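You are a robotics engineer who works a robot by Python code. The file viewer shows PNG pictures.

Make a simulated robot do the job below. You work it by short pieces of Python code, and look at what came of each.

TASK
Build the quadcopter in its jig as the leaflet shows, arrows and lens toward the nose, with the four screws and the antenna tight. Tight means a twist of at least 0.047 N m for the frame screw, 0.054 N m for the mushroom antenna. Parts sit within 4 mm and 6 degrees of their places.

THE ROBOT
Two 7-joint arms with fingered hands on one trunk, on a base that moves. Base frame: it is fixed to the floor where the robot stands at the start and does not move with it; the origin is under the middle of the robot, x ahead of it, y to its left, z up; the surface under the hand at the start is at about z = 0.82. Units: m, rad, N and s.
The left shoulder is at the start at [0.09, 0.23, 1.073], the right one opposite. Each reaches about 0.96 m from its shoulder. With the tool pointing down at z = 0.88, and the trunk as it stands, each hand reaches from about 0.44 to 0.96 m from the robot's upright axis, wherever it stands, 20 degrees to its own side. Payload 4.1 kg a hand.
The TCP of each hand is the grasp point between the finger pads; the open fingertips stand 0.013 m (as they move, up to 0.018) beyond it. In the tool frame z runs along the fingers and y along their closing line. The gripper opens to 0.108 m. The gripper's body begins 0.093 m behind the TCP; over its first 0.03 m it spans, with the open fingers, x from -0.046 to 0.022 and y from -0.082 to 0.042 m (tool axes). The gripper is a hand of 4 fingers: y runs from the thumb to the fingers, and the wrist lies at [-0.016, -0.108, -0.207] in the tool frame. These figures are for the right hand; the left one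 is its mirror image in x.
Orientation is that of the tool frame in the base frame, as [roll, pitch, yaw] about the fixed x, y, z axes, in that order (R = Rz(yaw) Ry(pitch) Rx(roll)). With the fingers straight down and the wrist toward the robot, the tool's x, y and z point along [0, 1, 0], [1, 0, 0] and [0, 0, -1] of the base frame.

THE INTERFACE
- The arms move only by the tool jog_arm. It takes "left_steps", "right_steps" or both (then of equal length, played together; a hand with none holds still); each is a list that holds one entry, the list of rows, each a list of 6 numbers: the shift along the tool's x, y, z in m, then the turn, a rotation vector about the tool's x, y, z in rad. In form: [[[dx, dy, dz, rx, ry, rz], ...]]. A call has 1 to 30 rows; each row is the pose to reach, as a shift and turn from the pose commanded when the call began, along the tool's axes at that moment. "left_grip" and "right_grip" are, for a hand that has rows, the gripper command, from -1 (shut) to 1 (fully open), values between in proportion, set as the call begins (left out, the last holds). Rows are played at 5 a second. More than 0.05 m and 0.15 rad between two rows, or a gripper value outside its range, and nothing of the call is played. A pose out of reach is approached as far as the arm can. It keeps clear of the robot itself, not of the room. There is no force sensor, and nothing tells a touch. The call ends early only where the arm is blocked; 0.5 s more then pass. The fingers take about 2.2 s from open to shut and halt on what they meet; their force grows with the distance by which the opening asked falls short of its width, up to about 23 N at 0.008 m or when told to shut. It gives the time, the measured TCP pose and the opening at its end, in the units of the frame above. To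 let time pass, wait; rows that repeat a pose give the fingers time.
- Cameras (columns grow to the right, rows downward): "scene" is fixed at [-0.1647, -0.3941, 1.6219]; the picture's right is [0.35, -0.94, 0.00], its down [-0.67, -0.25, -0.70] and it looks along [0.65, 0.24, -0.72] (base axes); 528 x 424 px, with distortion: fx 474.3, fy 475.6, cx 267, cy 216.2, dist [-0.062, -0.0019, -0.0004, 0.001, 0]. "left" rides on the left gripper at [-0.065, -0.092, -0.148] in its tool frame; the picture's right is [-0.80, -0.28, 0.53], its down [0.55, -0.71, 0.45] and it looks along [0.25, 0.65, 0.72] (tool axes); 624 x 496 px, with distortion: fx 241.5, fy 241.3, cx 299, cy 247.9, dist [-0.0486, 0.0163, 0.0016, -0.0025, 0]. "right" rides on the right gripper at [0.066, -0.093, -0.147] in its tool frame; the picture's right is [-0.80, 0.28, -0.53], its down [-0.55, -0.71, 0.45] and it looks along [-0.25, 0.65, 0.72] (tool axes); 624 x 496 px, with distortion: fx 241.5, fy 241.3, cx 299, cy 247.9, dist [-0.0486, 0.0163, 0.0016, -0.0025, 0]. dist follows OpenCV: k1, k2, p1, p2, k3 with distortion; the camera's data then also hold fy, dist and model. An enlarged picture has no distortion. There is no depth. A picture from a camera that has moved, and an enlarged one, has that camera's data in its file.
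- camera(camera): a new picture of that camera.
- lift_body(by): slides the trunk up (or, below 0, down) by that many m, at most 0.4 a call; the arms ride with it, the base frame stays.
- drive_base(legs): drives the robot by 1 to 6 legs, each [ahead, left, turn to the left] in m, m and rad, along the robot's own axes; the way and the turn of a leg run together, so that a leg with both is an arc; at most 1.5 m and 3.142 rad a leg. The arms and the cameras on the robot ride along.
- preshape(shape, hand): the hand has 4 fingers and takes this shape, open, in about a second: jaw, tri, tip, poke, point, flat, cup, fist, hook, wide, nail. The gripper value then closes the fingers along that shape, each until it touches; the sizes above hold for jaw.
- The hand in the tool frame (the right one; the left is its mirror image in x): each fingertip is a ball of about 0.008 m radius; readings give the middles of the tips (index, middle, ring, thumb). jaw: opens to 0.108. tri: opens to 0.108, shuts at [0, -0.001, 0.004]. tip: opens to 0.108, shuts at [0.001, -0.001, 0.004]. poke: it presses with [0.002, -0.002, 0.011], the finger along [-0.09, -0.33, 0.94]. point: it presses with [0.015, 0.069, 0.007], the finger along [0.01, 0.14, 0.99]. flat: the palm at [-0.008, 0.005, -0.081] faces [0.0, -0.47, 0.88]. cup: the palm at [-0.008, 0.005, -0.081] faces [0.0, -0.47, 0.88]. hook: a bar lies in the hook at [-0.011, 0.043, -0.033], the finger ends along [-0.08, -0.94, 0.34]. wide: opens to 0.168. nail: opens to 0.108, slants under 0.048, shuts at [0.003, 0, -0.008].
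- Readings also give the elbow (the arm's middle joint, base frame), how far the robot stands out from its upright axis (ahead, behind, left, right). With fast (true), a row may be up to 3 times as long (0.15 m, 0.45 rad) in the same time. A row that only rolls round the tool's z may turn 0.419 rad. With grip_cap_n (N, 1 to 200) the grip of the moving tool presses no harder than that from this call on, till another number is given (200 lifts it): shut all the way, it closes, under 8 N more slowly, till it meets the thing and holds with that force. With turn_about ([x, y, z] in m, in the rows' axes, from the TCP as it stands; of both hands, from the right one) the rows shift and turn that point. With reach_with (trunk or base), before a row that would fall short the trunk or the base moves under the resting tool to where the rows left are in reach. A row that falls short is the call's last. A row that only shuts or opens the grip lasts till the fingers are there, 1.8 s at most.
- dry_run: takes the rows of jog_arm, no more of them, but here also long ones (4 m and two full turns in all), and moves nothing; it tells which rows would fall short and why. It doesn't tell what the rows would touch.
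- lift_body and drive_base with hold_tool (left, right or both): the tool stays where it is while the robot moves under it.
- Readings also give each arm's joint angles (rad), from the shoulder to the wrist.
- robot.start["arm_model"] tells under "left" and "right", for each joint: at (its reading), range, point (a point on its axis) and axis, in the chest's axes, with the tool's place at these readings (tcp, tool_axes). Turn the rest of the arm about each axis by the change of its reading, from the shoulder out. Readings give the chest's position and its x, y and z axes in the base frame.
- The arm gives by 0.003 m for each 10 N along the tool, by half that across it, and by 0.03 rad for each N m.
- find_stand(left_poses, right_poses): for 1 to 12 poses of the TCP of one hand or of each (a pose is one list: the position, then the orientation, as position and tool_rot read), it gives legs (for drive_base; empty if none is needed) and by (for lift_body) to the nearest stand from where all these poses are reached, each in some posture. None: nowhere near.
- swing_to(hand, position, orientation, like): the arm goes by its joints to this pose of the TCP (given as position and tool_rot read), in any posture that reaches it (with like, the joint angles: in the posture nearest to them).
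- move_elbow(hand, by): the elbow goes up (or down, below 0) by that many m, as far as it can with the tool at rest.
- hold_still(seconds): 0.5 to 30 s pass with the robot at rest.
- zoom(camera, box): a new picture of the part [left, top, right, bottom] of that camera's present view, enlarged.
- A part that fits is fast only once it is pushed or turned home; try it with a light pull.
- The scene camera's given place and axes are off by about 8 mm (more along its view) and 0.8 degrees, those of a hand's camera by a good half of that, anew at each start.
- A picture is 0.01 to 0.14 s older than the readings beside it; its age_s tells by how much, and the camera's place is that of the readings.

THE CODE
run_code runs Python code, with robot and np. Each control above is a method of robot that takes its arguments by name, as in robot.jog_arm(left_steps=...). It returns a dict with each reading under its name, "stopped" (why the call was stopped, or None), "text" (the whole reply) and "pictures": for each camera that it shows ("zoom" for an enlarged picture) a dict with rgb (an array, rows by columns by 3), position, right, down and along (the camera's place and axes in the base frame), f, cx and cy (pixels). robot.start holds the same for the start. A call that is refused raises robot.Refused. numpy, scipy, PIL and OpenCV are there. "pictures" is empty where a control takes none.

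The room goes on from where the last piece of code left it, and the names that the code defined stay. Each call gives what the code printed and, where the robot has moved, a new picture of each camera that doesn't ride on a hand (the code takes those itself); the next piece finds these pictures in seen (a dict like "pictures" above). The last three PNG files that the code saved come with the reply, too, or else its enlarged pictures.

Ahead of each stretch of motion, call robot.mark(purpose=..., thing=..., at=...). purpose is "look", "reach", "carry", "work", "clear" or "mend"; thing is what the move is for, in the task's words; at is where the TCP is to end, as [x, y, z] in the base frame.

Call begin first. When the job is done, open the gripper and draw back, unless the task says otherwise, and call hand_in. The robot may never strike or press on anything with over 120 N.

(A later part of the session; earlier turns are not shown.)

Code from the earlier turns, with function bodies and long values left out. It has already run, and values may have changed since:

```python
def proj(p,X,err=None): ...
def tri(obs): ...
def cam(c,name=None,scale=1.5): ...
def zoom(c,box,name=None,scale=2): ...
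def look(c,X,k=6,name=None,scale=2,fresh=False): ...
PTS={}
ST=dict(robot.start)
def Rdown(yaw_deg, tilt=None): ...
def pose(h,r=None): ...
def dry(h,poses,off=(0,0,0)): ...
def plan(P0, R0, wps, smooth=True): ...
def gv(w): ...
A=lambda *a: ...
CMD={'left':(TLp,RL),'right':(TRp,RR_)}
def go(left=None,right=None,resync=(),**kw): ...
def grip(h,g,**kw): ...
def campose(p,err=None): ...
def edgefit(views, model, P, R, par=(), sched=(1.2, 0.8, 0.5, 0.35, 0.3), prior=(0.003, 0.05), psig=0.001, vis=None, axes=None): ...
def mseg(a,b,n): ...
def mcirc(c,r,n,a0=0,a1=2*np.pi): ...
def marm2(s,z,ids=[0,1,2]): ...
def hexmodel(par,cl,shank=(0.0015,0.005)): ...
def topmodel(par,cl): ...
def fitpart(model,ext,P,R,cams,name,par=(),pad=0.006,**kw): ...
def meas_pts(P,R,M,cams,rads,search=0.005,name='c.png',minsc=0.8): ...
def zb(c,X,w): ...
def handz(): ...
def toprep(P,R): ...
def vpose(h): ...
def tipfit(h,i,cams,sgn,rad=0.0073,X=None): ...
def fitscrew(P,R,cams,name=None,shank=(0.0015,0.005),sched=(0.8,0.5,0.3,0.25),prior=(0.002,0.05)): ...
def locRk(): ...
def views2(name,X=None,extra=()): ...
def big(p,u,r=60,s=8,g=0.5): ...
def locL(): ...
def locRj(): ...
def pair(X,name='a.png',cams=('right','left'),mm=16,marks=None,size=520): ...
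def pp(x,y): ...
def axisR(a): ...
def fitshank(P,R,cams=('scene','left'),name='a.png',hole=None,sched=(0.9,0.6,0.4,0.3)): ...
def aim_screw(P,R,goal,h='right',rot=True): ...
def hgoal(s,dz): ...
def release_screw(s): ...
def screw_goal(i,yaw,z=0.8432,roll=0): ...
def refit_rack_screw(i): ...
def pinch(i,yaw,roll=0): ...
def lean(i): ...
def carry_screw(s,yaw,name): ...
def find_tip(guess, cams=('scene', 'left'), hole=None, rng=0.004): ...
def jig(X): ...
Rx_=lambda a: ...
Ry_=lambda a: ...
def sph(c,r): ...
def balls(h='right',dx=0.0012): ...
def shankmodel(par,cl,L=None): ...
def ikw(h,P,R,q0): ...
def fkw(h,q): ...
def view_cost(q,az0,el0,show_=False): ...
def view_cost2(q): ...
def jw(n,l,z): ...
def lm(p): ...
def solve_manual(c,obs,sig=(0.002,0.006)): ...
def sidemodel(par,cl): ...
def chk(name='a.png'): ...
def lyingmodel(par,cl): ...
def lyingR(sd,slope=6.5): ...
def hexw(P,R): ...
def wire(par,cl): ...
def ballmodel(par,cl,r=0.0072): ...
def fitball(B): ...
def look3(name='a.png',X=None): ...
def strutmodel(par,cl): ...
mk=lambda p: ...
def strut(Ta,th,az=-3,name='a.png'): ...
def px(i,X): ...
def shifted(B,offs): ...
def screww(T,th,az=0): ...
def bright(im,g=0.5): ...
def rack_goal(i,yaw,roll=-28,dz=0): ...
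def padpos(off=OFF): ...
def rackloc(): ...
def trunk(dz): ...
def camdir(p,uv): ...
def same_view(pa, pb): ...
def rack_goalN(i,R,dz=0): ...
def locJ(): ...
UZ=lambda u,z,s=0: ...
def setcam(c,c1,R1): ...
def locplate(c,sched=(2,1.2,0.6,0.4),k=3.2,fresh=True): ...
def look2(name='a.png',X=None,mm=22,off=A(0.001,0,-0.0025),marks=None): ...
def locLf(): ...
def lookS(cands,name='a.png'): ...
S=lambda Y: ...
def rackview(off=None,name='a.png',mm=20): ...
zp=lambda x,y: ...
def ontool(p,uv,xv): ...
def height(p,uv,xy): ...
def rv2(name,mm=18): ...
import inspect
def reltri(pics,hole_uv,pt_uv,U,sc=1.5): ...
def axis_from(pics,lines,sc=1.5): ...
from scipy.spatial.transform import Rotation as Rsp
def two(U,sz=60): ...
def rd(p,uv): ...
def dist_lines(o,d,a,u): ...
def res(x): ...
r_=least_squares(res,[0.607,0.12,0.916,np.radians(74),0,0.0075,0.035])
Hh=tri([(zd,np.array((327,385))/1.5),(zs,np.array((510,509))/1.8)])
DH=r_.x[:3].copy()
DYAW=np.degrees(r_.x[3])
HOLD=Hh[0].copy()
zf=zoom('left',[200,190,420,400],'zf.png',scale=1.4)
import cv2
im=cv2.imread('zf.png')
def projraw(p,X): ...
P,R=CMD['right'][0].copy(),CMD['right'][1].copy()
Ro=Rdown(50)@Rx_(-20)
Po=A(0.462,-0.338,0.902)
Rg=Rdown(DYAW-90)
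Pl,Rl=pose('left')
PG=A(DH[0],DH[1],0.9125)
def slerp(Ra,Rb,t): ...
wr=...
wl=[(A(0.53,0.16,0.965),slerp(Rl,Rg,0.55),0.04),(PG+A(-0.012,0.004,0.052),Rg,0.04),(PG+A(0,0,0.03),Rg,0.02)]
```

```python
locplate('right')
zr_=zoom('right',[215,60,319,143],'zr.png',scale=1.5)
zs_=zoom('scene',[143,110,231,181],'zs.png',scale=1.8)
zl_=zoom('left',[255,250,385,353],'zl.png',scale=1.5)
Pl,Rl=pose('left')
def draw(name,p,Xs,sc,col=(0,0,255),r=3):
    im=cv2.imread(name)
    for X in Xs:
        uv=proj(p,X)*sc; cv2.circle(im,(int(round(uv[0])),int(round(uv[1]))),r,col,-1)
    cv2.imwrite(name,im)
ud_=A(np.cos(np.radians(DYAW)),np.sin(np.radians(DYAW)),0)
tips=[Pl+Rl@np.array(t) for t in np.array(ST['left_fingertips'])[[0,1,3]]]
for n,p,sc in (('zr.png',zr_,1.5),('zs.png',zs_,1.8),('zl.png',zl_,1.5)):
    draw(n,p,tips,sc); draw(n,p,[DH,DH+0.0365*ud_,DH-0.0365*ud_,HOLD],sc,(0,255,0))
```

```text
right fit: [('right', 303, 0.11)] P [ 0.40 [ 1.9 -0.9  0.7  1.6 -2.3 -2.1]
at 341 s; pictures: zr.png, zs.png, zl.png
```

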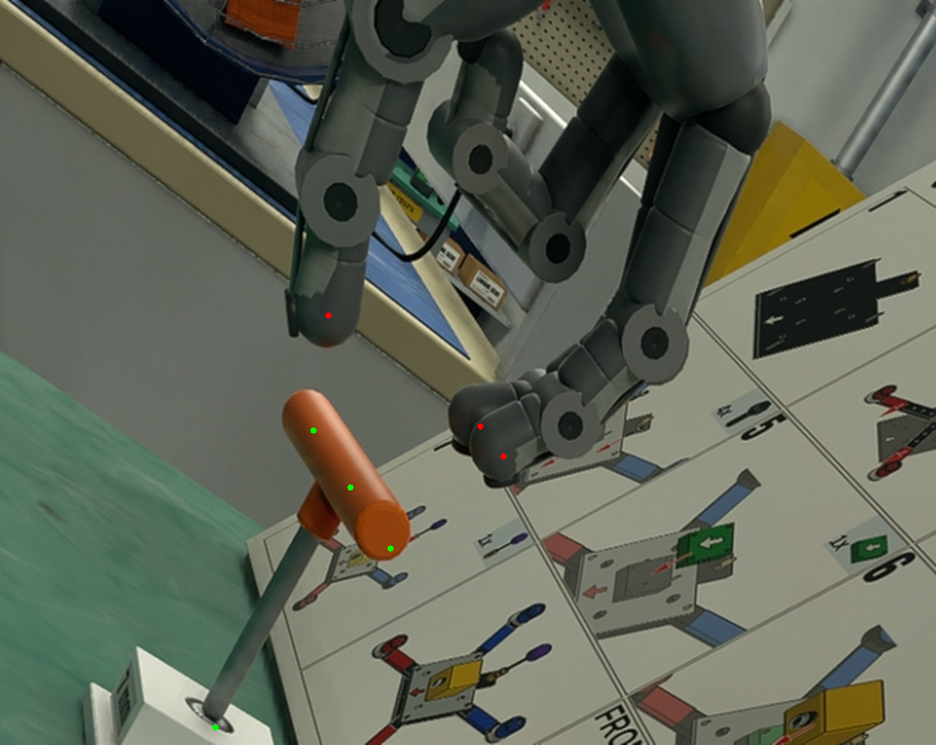

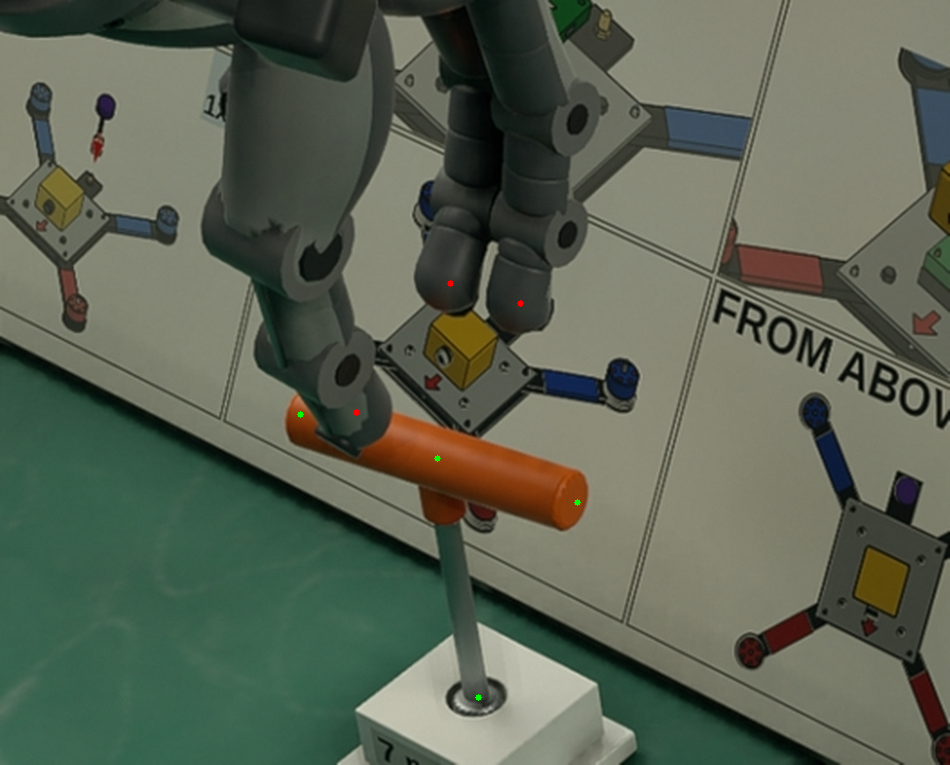

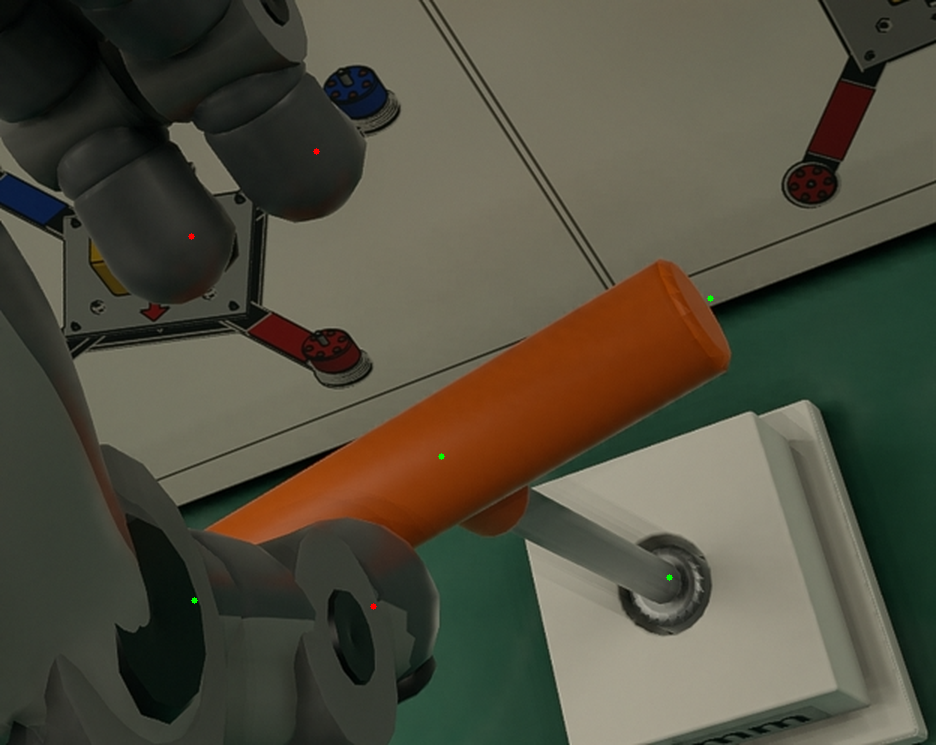

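```python
def T2(*a): 
    X,e=tri([(p,np.array(uv)/sc) for p,uv,sc in a]); return X,np.round(np.array(e)*1000,2)
E=T2((zr_,(383,530),1.5),(zs_,(571,499),1.8)); print('end',E, E[0]+0.0365*ud_-DH)
print('end3',T2((zr_,(383,530),1.5),(zs_,(571,499),1.8),(zl_,(697,315),1.5)))
print('endLS',T2((zs_,(571,499),1.8),(zl_,(697,315),1.5)))
print('hole',T2((zr_,(210,715),1.5),(zs_,(477,697),1.8)),T2((zl_,(665,584),1.5),(zs_,(477,697),1.8)),HOLD)
th=T2((zr_,(328,316),1.5),(zs_,(361,413),1.8)); ix=T2((zr_,(500,450),1.5),(zs_,(518,303),1.8)); md=T2((zr_,(478,416),1.5),(zs_,(446,281),1.8))
print(th,tips[2]); print(ix,tips[0]); print(md,tips[1])
print(T2((zl_,(305,162),1.5),(zr_,(500,450),1.5)),T2((zl_,(178,243),1.5),(zr_,(478,416),1.5)))
# yaw range
import re
def rng(Uq,z=0.953):
    out=[]
    for seq in ([0,-30,-60,-75,-90,-105,-120,-135],[0,30,60,90,120,135,150,165,180,195]):
        poses=[(A(0.55,0.08,1.0),Rdown(0))]+[(A(Uq[0],Uq[1],z),Rdown(y)) for y in seq]
        out.append(dry('left',poses))
    return out
for k in ('uTL','uTR','uNL','uNR'):
    print(k); print(rng(PTS[k]))
```

```text
end (array([0.6005, 0.0802, 0.915 ]), array([0.6, 0.6])) [-0.0035 -0.0002  0.003 ]
end3 (array([0.6018, 0.0818, 0.9143]), array([0.8 , 1.05, 0.64]))
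endLS (array([0.6034, 0.0822, 0.9126]), array([0.56, 0.56]))
hole (array([0.6041, 0.1149, 0.8446]), array([0.36, 0.36])) (array([0.6075, 0.1174, 0.8414]), array([0.48, 0.48])) [0.6076 0.1167 0.8417]
(array([0.5833, 0.1184, 0.9417]), array([0.24, 0.24])) [0.5837 0.1197 0.9416]
(array([0.6307, 0.1044, 0.9412]), array([0.14, 0.14])) [0.6321 0.1045 0.9404]
(array([0.6315, 0.1223, 0.9423]), array([0.02, 0.02])) [0.6334 0.1225 0.9405]
(array([0.6315, 0.1061, 0.9409]), array([0.08, 0.08])) (array([0.6323, 0.1236, 0.9421]), array([0.09, 0.09]))
uTL
['every row is in reach', 'row 10, 11 (row 10: joint 3, 5 at its end (1 is at the shoulder); short by 0.002 m and 0.436 rad; another posture of the arm reaches the last pose; with reach_with the robot looks for a place from which the rows are in reach)']
uTR
['row 6, 7, 8, 9 (row 6: joint 7 at its end (1 is at the shoulder); short by 0.0 m and 0.279 rad; another posture of the arm reaches the last pose; with reach_with the robot looks for a place from which the rows are in reach)', 'row 10 (row 10: joint 3, 5 at its end (1 is at the shoulder); short by 0.002 m and 0.122 rad; another posture of the arm reaches the last pose; with reach_with the robot looks for a place from which the rows are in reach)']
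uNL
['every row is in reach', 'row 10, 11 (row 10: joint 3, 5 at its end (1 is at the shoulder); short by 0.002 m and 0.297 rad; another posture of the arm reaches the last pose; with reach_with the robot looks for a place from which the rows are in reach)']
uNR
['every row is in reach', 'every row is in reach']
at 341 s; pictures: scene
```

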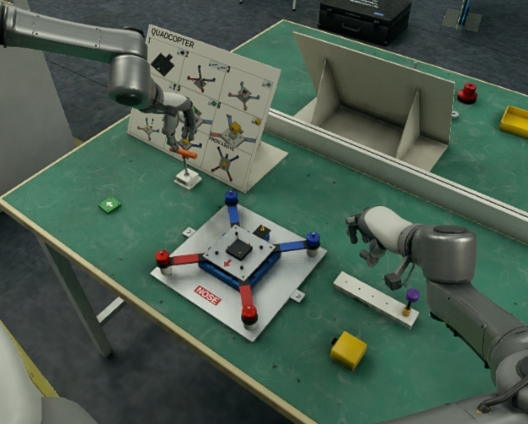

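```python
P,R=CMD['left'][0].copy(),CMD['left'][1].copy()
go(left=[(P+A(-0.002,0.0003,-0.028),R,0.012)])
zr_=zoom('right',[215,75,295,139],'zr.png',scale=1.5)
zs_=zoom('scene',[143,120,231,191],'zs.png',scale=1.8)
zl_=zoom('left',[245,240,375,343],'zl.png',scale=1.5)
```

```text
err mm [ 0.0229 -0.6242  1.7   ] mrad [2.  0.4 4.1] | left t 342.7 [0.6057 0.1164 0.9162] yaw -5.55 z [-0.0004  0.002  -1.    ] w 0.0342 q [ 1.59  1.28 -1.84  1.65 -2.    0.79 -1.91] el [0.3412, 0.3866, 1.2972]
at 343 s; pictures: scene, zr.png, zs.png, zl.png
```

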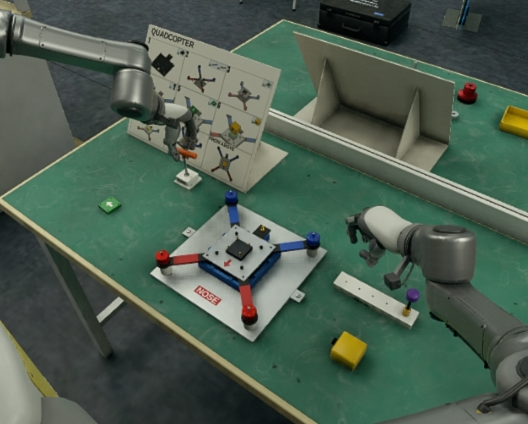

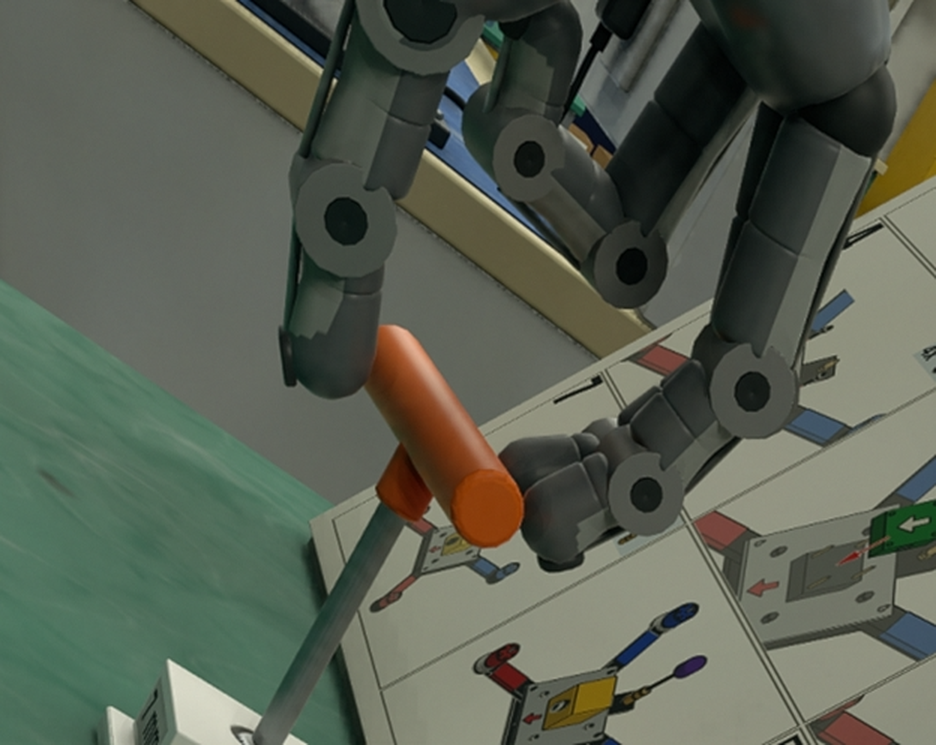

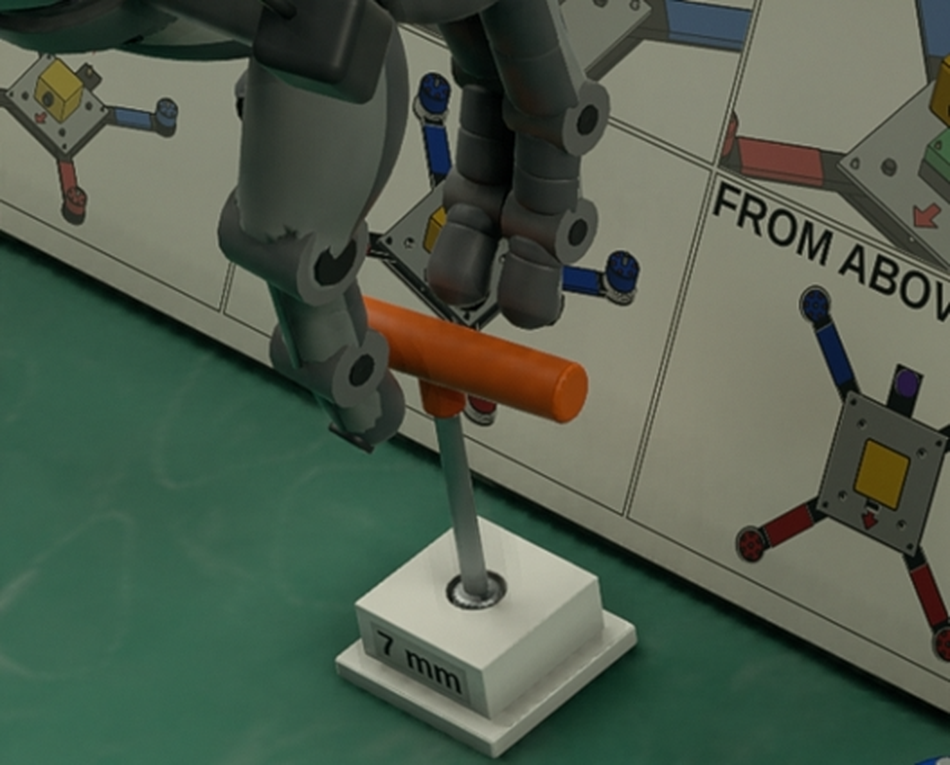

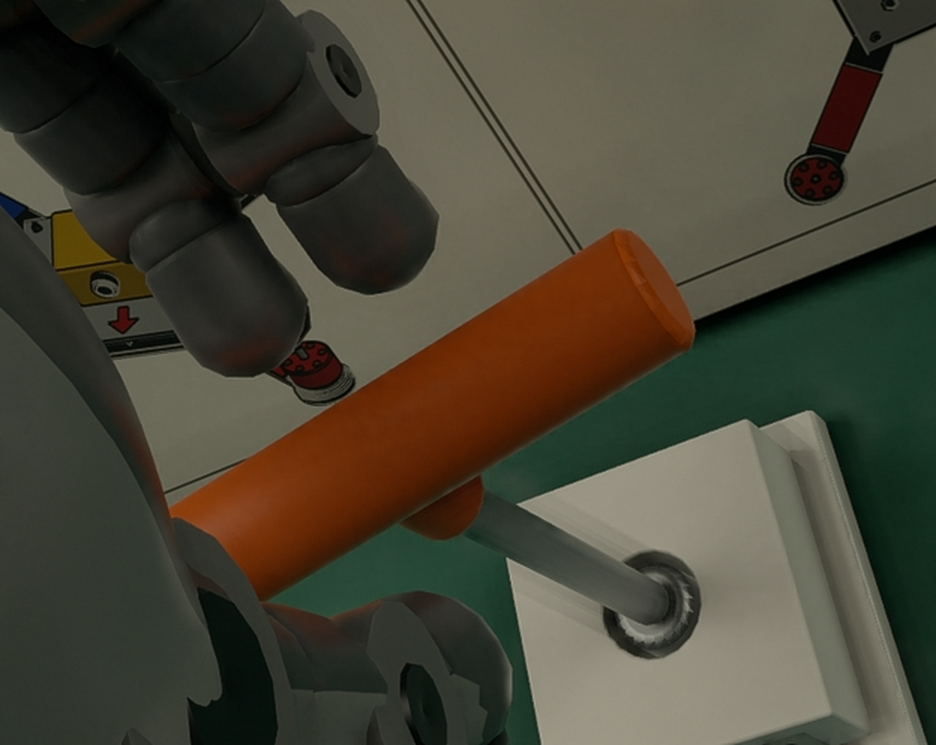

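```python
P,R=CMD['left'][0].copy(),CMD['left'][1].copy()
go(left=[(P+A(-0.0004,0,-0.001),R,0.012)],lg=gv(0.0095))
grip('left',gv(0.0095))
zr_=zoom('right',[215,75,295,139],'zr.png',scale=1.5)
zl_=zoom('left',[245,240,375,343],'zl.png',scale=1.5)
```

```text
err mm [1.5229 1.9758 1.6   ] mrad [2.  0.4 4.1] | left t 343.4 [0.6068 0.119  0.9151] yaw -5.55 z [-0.0004  0.002  -1.    ] w 0.0214 q [ 1.59  1.28 -1.84  1.65 -2.    0.79 -1.91] el [0.3398, 0.3898, 1.2941]
left t 344.2 [0.6068 0.119  0.9151] yaw -5.55 z [-0.0004  0.002  -1.    ] w 0.014 q [ 1.59  1.28 -1.84  1.65 -2.    0.79 -1.91] el [0.3398, 0.3898, 1.2941]
[[-0.0088, 0.0122, 0.0038], [0.0101, 0.0117, 0.0033], [0.0268, -0.0071, -0.062], [-0.0001, -0.0123, 0.0013]]
at 344 s; pictures: scene, zr.png, zl.png
```

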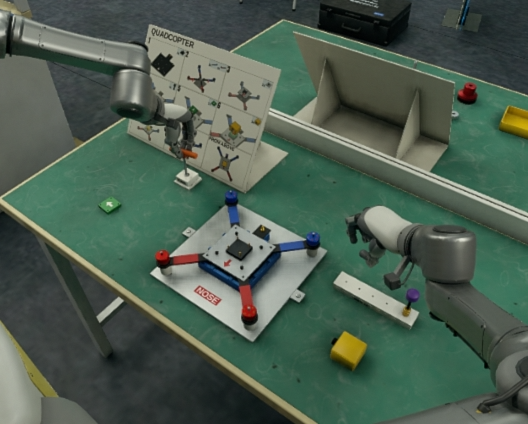

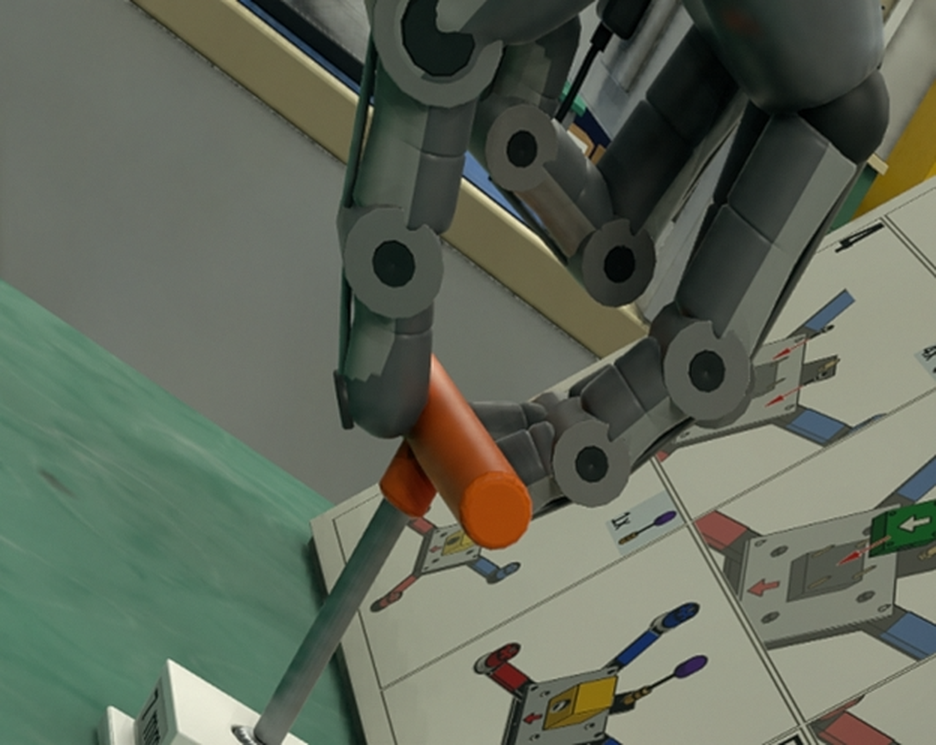

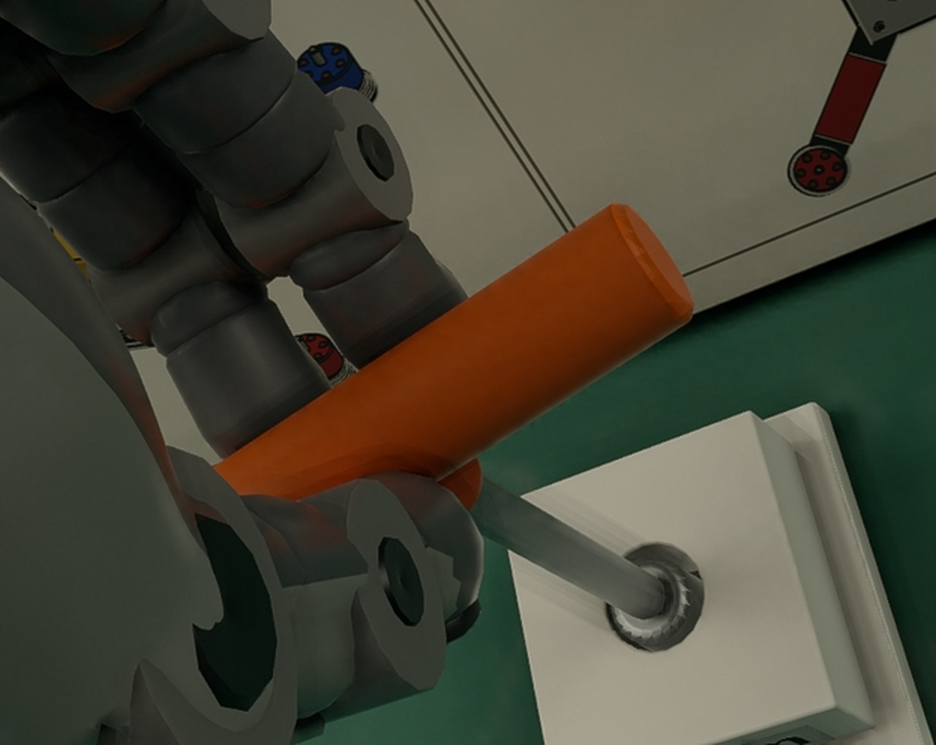

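```python
P,R=CMD['left'][0].copy(),CMD['left'][1].copy()
U=PTS['uTL'].copy()
Tg=A(U[0],U[1],0.8648+0.0065+0.090+0.010)
robot.mark(purpose='carry',thing='7 mm nut driver',at=[float(v) for v in Tg])
wl=[(P+A(0,0,0.012),R,0.012),(P+A(0,0,0.035),R,0.023),(A(0.585,0.10,0.99),Rdown(12),0.04),(A(0.52,0.035,1.005),Rdown(55),0.04),(A(0.462,-0.055,0.995),Rdown(105),0.04),(Tg+A(0,0,0.008),Rdown(130),0.03),(Tg,Rdown(130),0.02)]
go(left=wl,test=True)
go(left=wl)
print(ST['left_fingertips'])
a=cam('left','l.png'); b=cam('right','r.png')
```

```text
25 rows: ['every row is in reach']
 err mm [ 0.0699 -1.1612  1.2   ] mrad [4.  0.8 2.5] | left t 349.7 [ 0.4465 -0.087   0.9725] yaw 130.14 z [-0.0008  0.004  -1.    ] w 0.0102 q [ 1.76  0.56 -1.93  1.12 -0.92  1.8   0.2 ] el [0.3814, 0.1173, 1.2918]
[[-0.0101, 0.0122, 0.0037], [0.0102, 0.0117, 0.005], [0.0268, -0.0073, -0.0643], [-0.0003, -0.0153, 0.0031]]
at 350 s; pictures: scene, l.png, r.png
```

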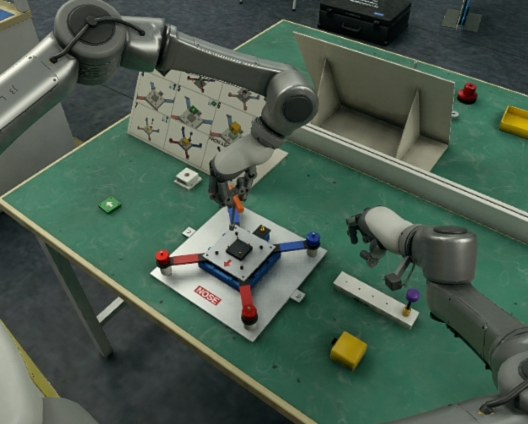

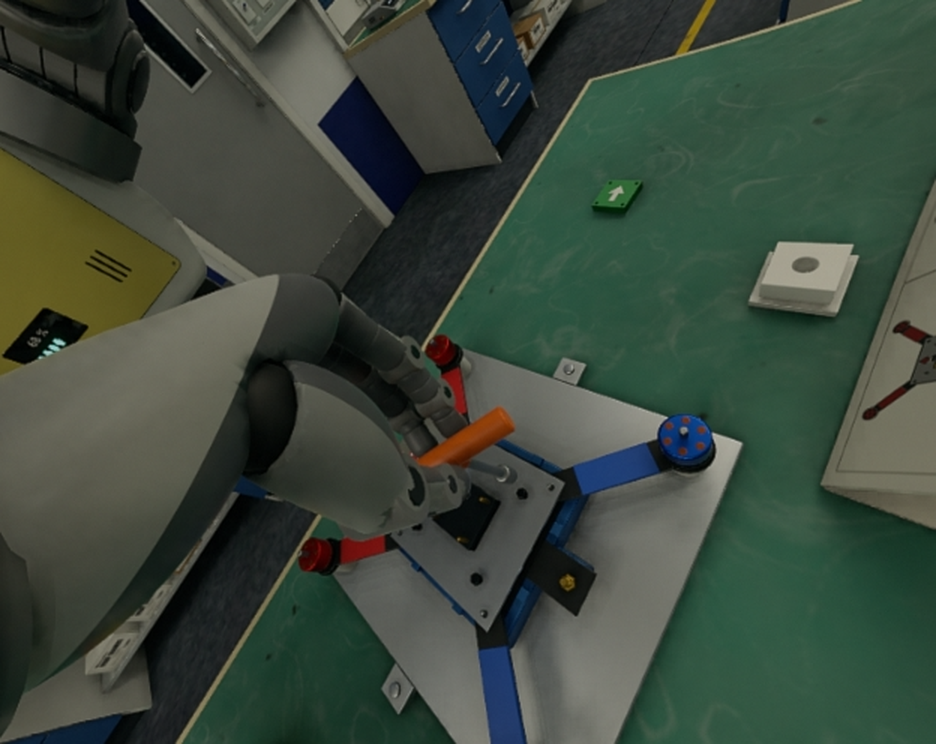

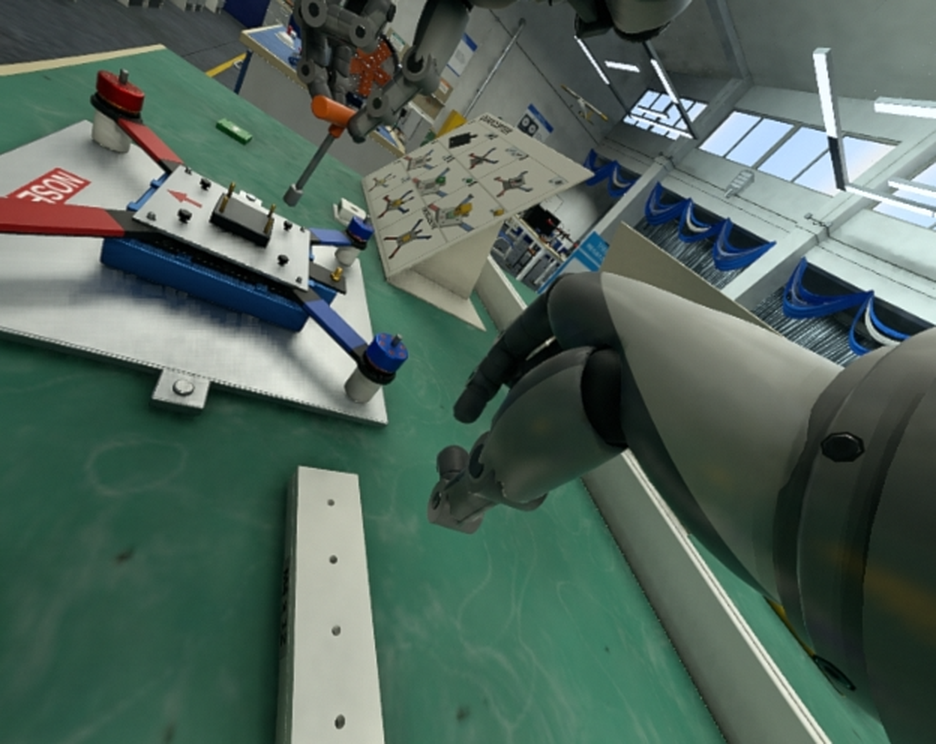

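```python
locplate('right')
zr_=zoom('right',[150,40,290,151],'zr.png',scale=1.5)
zs_=zoom('scene',[195,178,283,249],'zs.png',scale=1.8)
zl_=zoom('left',[245,240,375,343],'zl.png',scale=1.5)
```

```text
right fit: [('right', 302, 0.11)] P [ 0.40 [ 0.3 -1.5 -1.1  1.2 -1.9 -5.6]
at 350 s; pictures: zr.png, zs.png, zl.png
```

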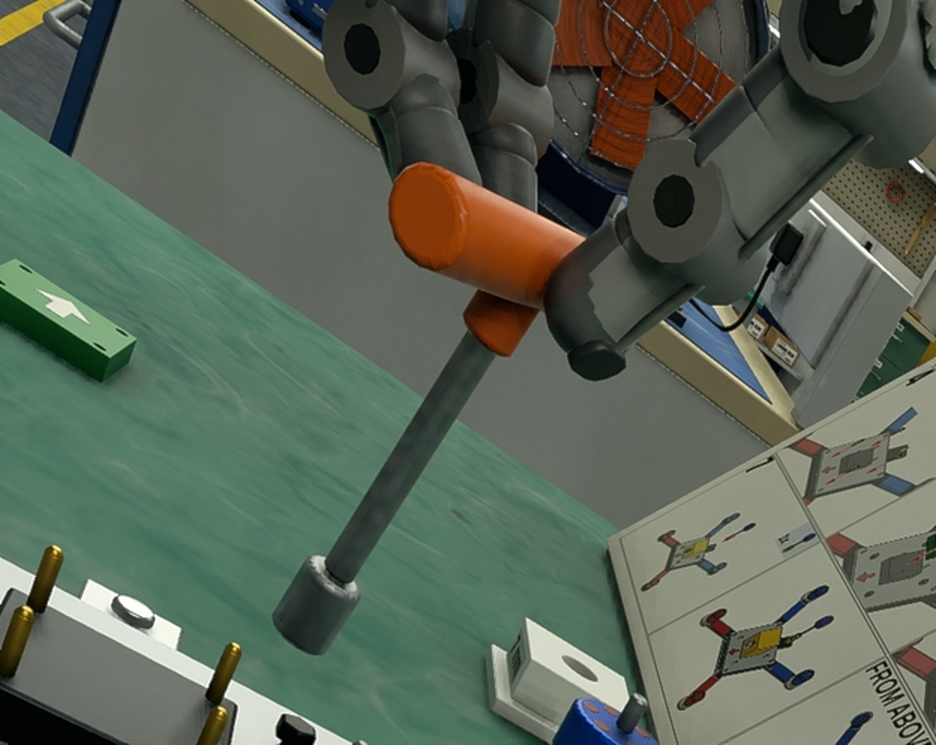

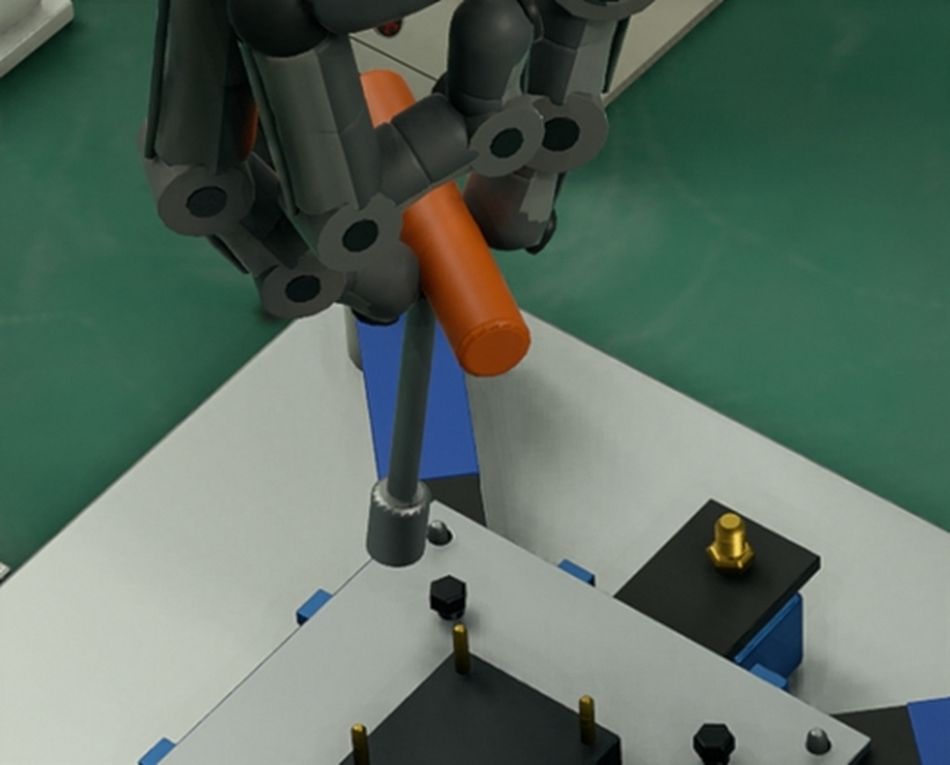

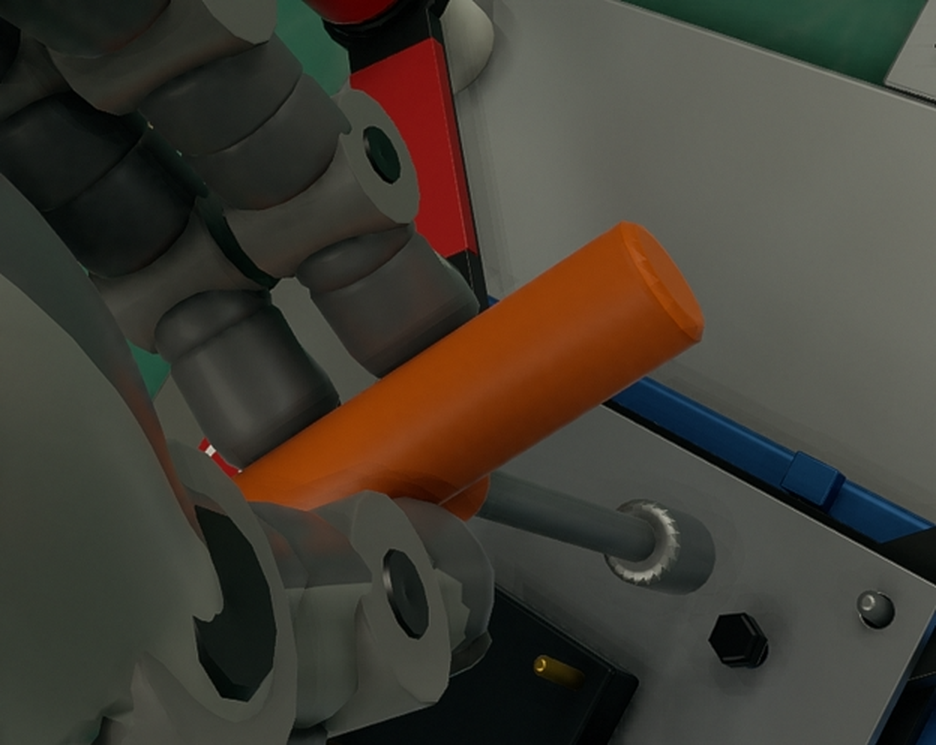

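```python
import dis
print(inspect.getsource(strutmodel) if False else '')
o=strutmodel((),A(0.1,0,0.1)); print(type(o),[np.array(x).shape for x in o]); print(o[0][:3],o[1][:3])
o=mcirc(A(0,0,0),0.005,4); print(o)
o=mseg(A(0,0,0),A(0,0,0.01),3); print(o)
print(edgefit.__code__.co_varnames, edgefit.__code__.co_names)
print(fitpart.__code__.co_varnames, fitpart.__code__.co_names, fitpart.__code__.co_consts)
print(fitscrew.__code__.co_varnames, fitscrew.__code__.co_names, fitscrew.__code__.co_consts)
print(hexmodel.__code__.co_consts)
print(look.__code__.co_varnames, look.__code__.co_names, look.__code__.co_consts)
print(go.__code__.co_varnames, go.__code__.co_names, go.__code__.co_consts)
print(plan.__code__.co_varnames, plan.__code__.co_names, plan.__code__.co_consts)
print(T2((zr_,(300,632),1.5),(zs_,(396,546),1.8)),T2((zr_,(338,572),1.5),(zs_,(401,495),1.8)),T2((zr_,(424,216),1.5),(zs_,(494,348),1.8)),T2((zr_,(297,727),1.5),(zs_,(449,589),1.8)),U)
```

```text
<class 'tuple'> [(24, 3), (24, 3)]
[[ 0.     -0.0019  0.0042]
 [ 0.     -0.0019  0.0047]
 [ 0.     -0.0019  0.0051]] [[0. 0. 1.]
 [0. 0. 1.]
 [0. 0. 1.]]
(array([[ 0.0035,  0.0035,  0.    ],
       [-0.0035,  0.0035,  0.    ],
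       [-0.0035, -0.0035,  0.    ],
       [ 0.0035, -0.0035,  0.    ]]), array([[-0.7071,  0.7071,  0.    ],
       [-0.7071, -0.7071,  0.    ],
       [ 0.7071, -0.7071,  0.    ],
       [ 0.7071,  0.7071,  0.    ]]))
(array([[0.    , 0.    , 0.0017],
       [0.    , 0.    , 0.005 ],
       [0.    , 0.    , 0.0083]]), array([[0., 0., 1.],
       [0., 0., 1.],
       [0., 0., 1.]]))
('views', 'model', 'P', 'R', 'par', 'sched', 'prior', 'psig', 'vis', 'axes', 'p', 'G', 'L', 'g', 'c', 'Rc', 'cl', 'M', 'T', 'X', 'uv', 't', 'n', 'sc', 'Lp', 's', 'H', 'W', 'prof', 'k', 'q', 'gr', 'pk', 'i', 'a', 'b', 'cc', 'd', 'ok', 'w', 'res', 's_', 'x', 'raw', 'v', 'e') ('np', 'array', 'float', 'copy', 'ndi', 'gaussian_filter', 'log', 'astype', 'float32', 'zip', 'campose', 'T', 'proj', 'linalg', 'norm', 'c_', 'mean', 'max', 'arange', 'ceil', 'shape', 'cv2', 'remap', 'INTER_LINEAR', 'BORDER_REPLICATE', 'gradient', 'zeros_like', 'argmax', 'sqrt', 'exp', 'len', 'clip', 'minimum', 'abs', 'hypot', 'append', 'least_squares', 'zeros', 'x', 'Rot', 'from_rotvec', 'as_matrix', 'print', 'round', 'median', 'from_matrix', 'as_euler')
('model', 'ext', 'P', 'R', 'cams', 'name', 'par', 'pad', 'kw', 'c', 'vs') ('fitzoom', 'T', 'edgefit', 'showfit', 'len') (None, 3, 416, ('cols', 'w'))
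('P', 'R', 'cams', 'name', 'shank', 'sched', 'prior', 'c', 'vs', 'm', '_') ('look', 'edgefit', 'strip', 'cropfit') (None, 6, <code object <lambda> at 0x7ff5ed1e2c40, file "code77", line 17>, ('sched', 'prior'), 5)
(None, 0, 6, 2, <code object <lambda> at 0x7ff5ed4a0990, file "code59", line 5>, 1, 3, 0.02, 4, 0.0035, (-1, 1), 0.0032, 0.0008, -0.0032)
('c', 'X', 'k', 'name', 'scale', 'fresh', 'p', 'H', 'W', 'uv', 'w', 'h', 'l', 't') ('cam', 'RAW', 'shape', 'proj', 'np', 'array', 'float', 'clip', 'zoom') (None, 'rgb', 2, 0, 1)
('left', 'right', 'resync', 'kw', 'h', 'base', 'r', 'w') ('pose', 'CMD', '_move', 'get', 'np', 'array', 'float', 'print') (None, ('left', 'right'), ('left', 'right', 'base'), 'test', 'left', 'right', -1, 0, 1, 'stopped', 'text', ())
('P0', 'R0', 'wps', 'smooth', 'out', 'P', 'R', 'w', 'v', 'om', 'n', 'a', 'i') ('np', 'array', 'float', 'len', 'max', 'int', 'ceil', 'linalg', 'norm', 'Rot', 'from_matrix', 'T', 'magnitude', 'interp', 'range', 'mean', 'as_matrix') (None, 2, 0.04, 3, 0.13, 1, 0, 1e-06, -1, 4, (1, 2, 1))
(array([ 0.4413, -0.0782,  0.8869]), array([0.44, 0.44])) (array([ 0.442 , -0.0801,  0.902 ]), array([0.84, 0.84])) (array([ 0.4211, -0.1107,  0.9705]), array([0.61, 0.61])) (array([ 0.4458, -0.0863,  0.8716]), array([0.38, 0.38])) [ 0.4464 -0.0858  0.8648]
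at 350 s; pictures: none, as the robot has not moved
```

```python
DP=[0.006,0.003,0.086,0.007,0.036]
def silz(r,z0,z1,n,cl):
    a=np.arctan2(cl[1],cl[0]); d=np.hypot(cl[0],cl[1]); b=np.arccos(min(r/d,0.999))
    return [mseg(A(r*np.cos(a+s*b),r*np.sin(a+s*b),z0),A(r*np.cos(a+s*b),r*np.sin(a+s*b),z1),n) for s in (1,-1)]
def catm(L): return np.vstack([l[0] for l in L]),np.vstack([l[1] for l in L])
def drvmodel(par,cl,handle=True,rim=True,z0=0.001):
    rs,rh,H,r,L=par if len(par) else DP
    a=np.arctan2(cl[1],cl[0])
    o=silz(rs,z0,0.012,10,cl)+silz(rh,0.022,0.062,14,cl)
    if rim: o.append(mcirc(A(0,0,0),rs,12,a-1.2,a+1.2))
    if handle:
        cy,cz=cl[1],cl[2]-H; aa=np.arctan2(cz,cy); b=np.arccos(r/np.hypot(cy,cz))
        for s in (1,-1):
            y,z=r*np.cos(aa+s*b),H+r*np.sin(aa+s*b)
            for x0,x1 in ((-0.033,-0.018),(0.018,0.033)): o.append(mseg(A(x0,y,z),A(x1,y,z),6))
    return catm(o)
def Rax(ax,yaw):
    ax=np.array(ax,float); ax/=np.linalg.norm(ax); x=A(np.cos(np.radians(yaw)),np.sin(np.radians(yaw)),0); x-=ax*(x@ax); x/=np.linalg.norm(x)
    return np.array([x,np.cross(ax,x),ax]).T
S0=A(0.4413,-0.0782,0.8869); Hc=A(0.4211,-0.1107,0.9705)+0.0355*A(np.cos(np.radians(40)),np.sin(np.radians(40)),0)
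Rd=Rax(Hc-S0,40); print(Hc,np.linalg.norm(Hc-S0))
def overlay(p,model,P,R,par=(),sc=1.5,name='o.png'):
    im=np.ascontiguousarray(cv2.resize(p['rgb'][:,:,::-1],None,fx=sc,fy=sc,interpolation=cv2.INTER_CUBIC))
    c=campose(p)[0]; M,T=model(par,R.T@(c-P))
    for X in M@R.T+P:
        uv=(proj(p,X)+0.5)*sc-0.5; cv2.circle(im,(int(round(uv[0])),int(round(uv[1]))),1,(0,0,255),-1)
    if name: cv2.imwrite(name,im)
    return im
o=edgefit([zr_,zs_],drvmodel,S0,Rd,par=DP,sched=(1.5,1.0,0.6,0.4,0.3))
print(o)
```

```text
[ 0.4483 -0.0879  0.9705] 0.08444884043210464
 fit: [('right', 79, 0.06), ('scene', 78, 0.13)] P [ 0.4417 -0.0776  0.8864] ypr [41.82 -1.76  7.71] [ 5.65  2.83 86.09  6.83 36.  ]
(array([ 0.4417, -0.0776,  0.8864]), array([[ 0.7448, -0.6639,  0.0668],
       [ 0.6665,  0.7357, -0.1203],
       [ 0.0307,  0.1341,  0.9905]]), array([0.0056, 0.0028, 0.0861, 0.0068, 0.036 ]))
at 350 s; pictures: none, as the robot has not moved
```

```python
DP=[0.00565,0.00283,0.0861,0.00683,0.036]
S0,Rd=o[0],o[1]
def crop(p,X,mm=9,size=300):
    c=campose(p)[0]; uv=proj(p,X); v=X-c; e=np.cross(v,A(0,0,1)); e/=np.linalg.norm(e); u=np.cross(e,v); u/=np.linalg.norm(u)
    s=np.linspace(-mm,mm,size)/1000
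    G=X+s[None,:,None]*e-s[:,None,None]*u
    q=proj(p,G.reshape(-1,3)).reshape(size,size,2).astype(np.float32)
    return cv2.remap(np.ascontiguousarray(p['rgb'][:,:,::-1]),q[...,0],q[...,1],cv2.INTER_CUBIC)
def gam(im,g=0.6): return (255*(im/255.)**g).astype(np.uint8)
rows=[]
for c in ('right','scene','left'):
    cam(c); r=[]
    for k in ('uTL','uTR','uNR','uNL'):
        X=PTS[k]+A(0,0,0.004); p=look(c,X,6); r.append(gam(crop(p,X,8,260)))
    rows.append(np.hstack(r))
cv2.imwrite('a.png',np.vstack(rows))
```

```text
at 350 s; pictures: a.png
```

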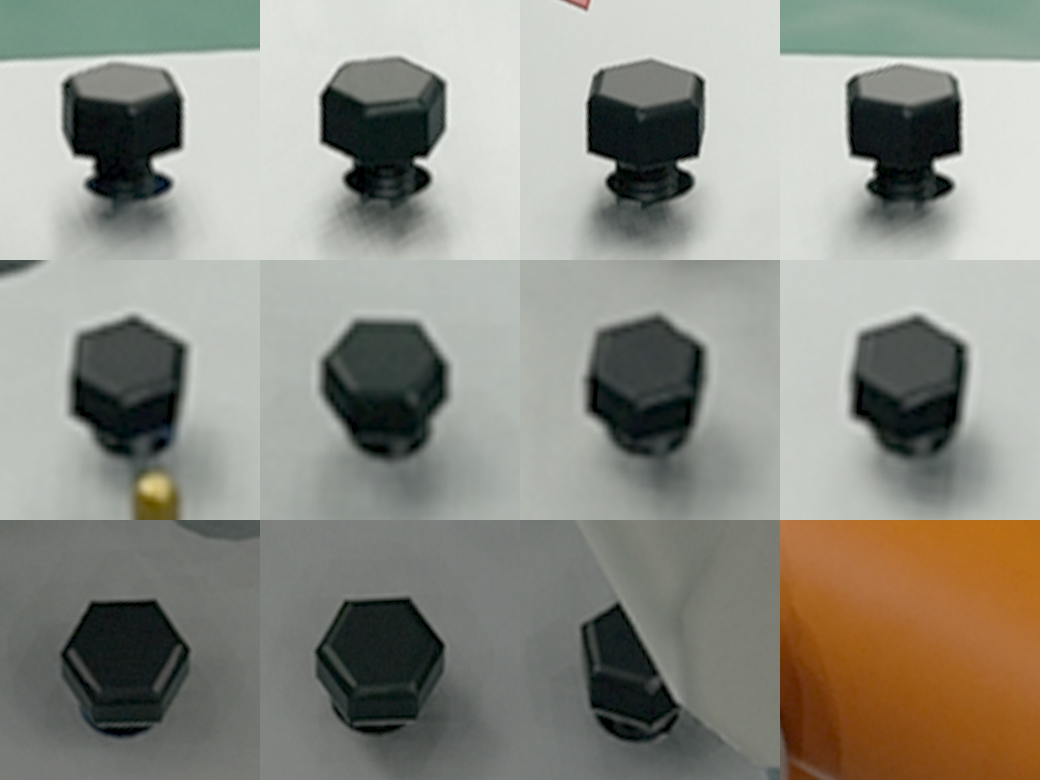

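```python
import io,contextlib
def hexsil(par,cl,top=0.0,hh=0.0032):
    # origin: top centre, x toward a corner; silhouette of the head
    Rc=0.0035/np.cos(np.pi/6); Rt=Rc-0.0005
    V=[A(r*np.cos(k*np.pi/3),r*np.sin(k*np.pi/3),z) for r,z in ((Rt,0),(Rc,-0.0005),(Rc,-hh)) for k in range(6)]
    V=np.array(V); v=-cl/np.linalg.norm(cl); e=np.cross(v,A(0,0,1)); e/=np.linalg.norm(e); u=np.cross(e,v)
    from scipy.spatial import ConvexHull
    h=ConvexHull(np.c_[V@e,V@u]).vertices; o=[]
    for i,j in zip(h,np.roll(h,-1)):
        L=np.hypot((V[i]-V[j])@e,(V[i]-V[j])@u); n=int(L/0.0006)
        if n>=1:
            M,T=mseg(V[i],V[j],n+1)
            keep=~((M[:,2]<-hh+1e-4)&(np.abs(M@e)<0.0028))
            o.append((M[keep],T[keep]))
    return catm(o)
def quiet(f,*a,**k):
    s=io.StringIO()
    with contextlib.redirect_stdout(s): r=f(*a,**k)
    return r,s.getvalue()
def darkscore(p,P,yaw,hh=0.0032):
    pass
def fithead(k,cams=('right','scene'),z=0.0065,y0=None,name='a.png'):
    X=PTS[k]+A(0,0,z); vs=[look(c,X,6) for c in cams]; best=None
    for y in ((0,20,40) if y0 is None else (y0,)):
        r,s=quiet(edgefit,vs,hexsil,X,Rsp.from_euler('z',y,degrees=True).as_matrix(),sched=(0.7,0.5,0.35,0.25),prior=(0.002,0.25))
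        e=sum(float(v) for v in re.findall(r", ([0-9.]+)\)",s))
        if best is None or e<best[0]: best=(e,r,s)
    P,R=best[1][:2]; yw=np.degrees(np.arctan2(R[1,0],R[0,0]))%60
    print(k,'top',np.round((P-PTS[k])*1000,2),'corner yaw %.1f'%yw,'axis',R[:,2].round(3),'e %.2f'%best[0])
    return P,R,yw,vs
HEAD={}
for k in ('uTL','uTR','uNR','uNL'): HEAD[k]=fithead(k)[:3]
c=campose(cam('left'))[0]; d=c-PTS['uTL']; print('left cam az',np.degrees(np.arctan2(d[1],d[0])), (np.degrees(np.arctan2(d[1],d[0]))+90)%60)
```

```text
uTL top [-0.52 -0.24  7.01] corner yaw 17.2 axis [-0.033 -0.131  0.991] e 0.16
uTR top [-0.49 -0.05  7.1 ] corner yaw 52.9 axis [-0.07  -0.123  0.99 ] e 0.13
uNR top [-0.2   0.07  6.84] corner yaw 17.0 axis [-0.    -0.128  0.992] e 0.10
uNL top [-0.21 -0.05  6.9 ] corner yaw 23.3 axis [-0.002 -0.034  0.999] e 0.14
left cam az -13.585329684723842 16.414670315276155
at 350 s; pictures: 1898_zoom.png, 1899_zoom.png, 1900_zoom.png
```

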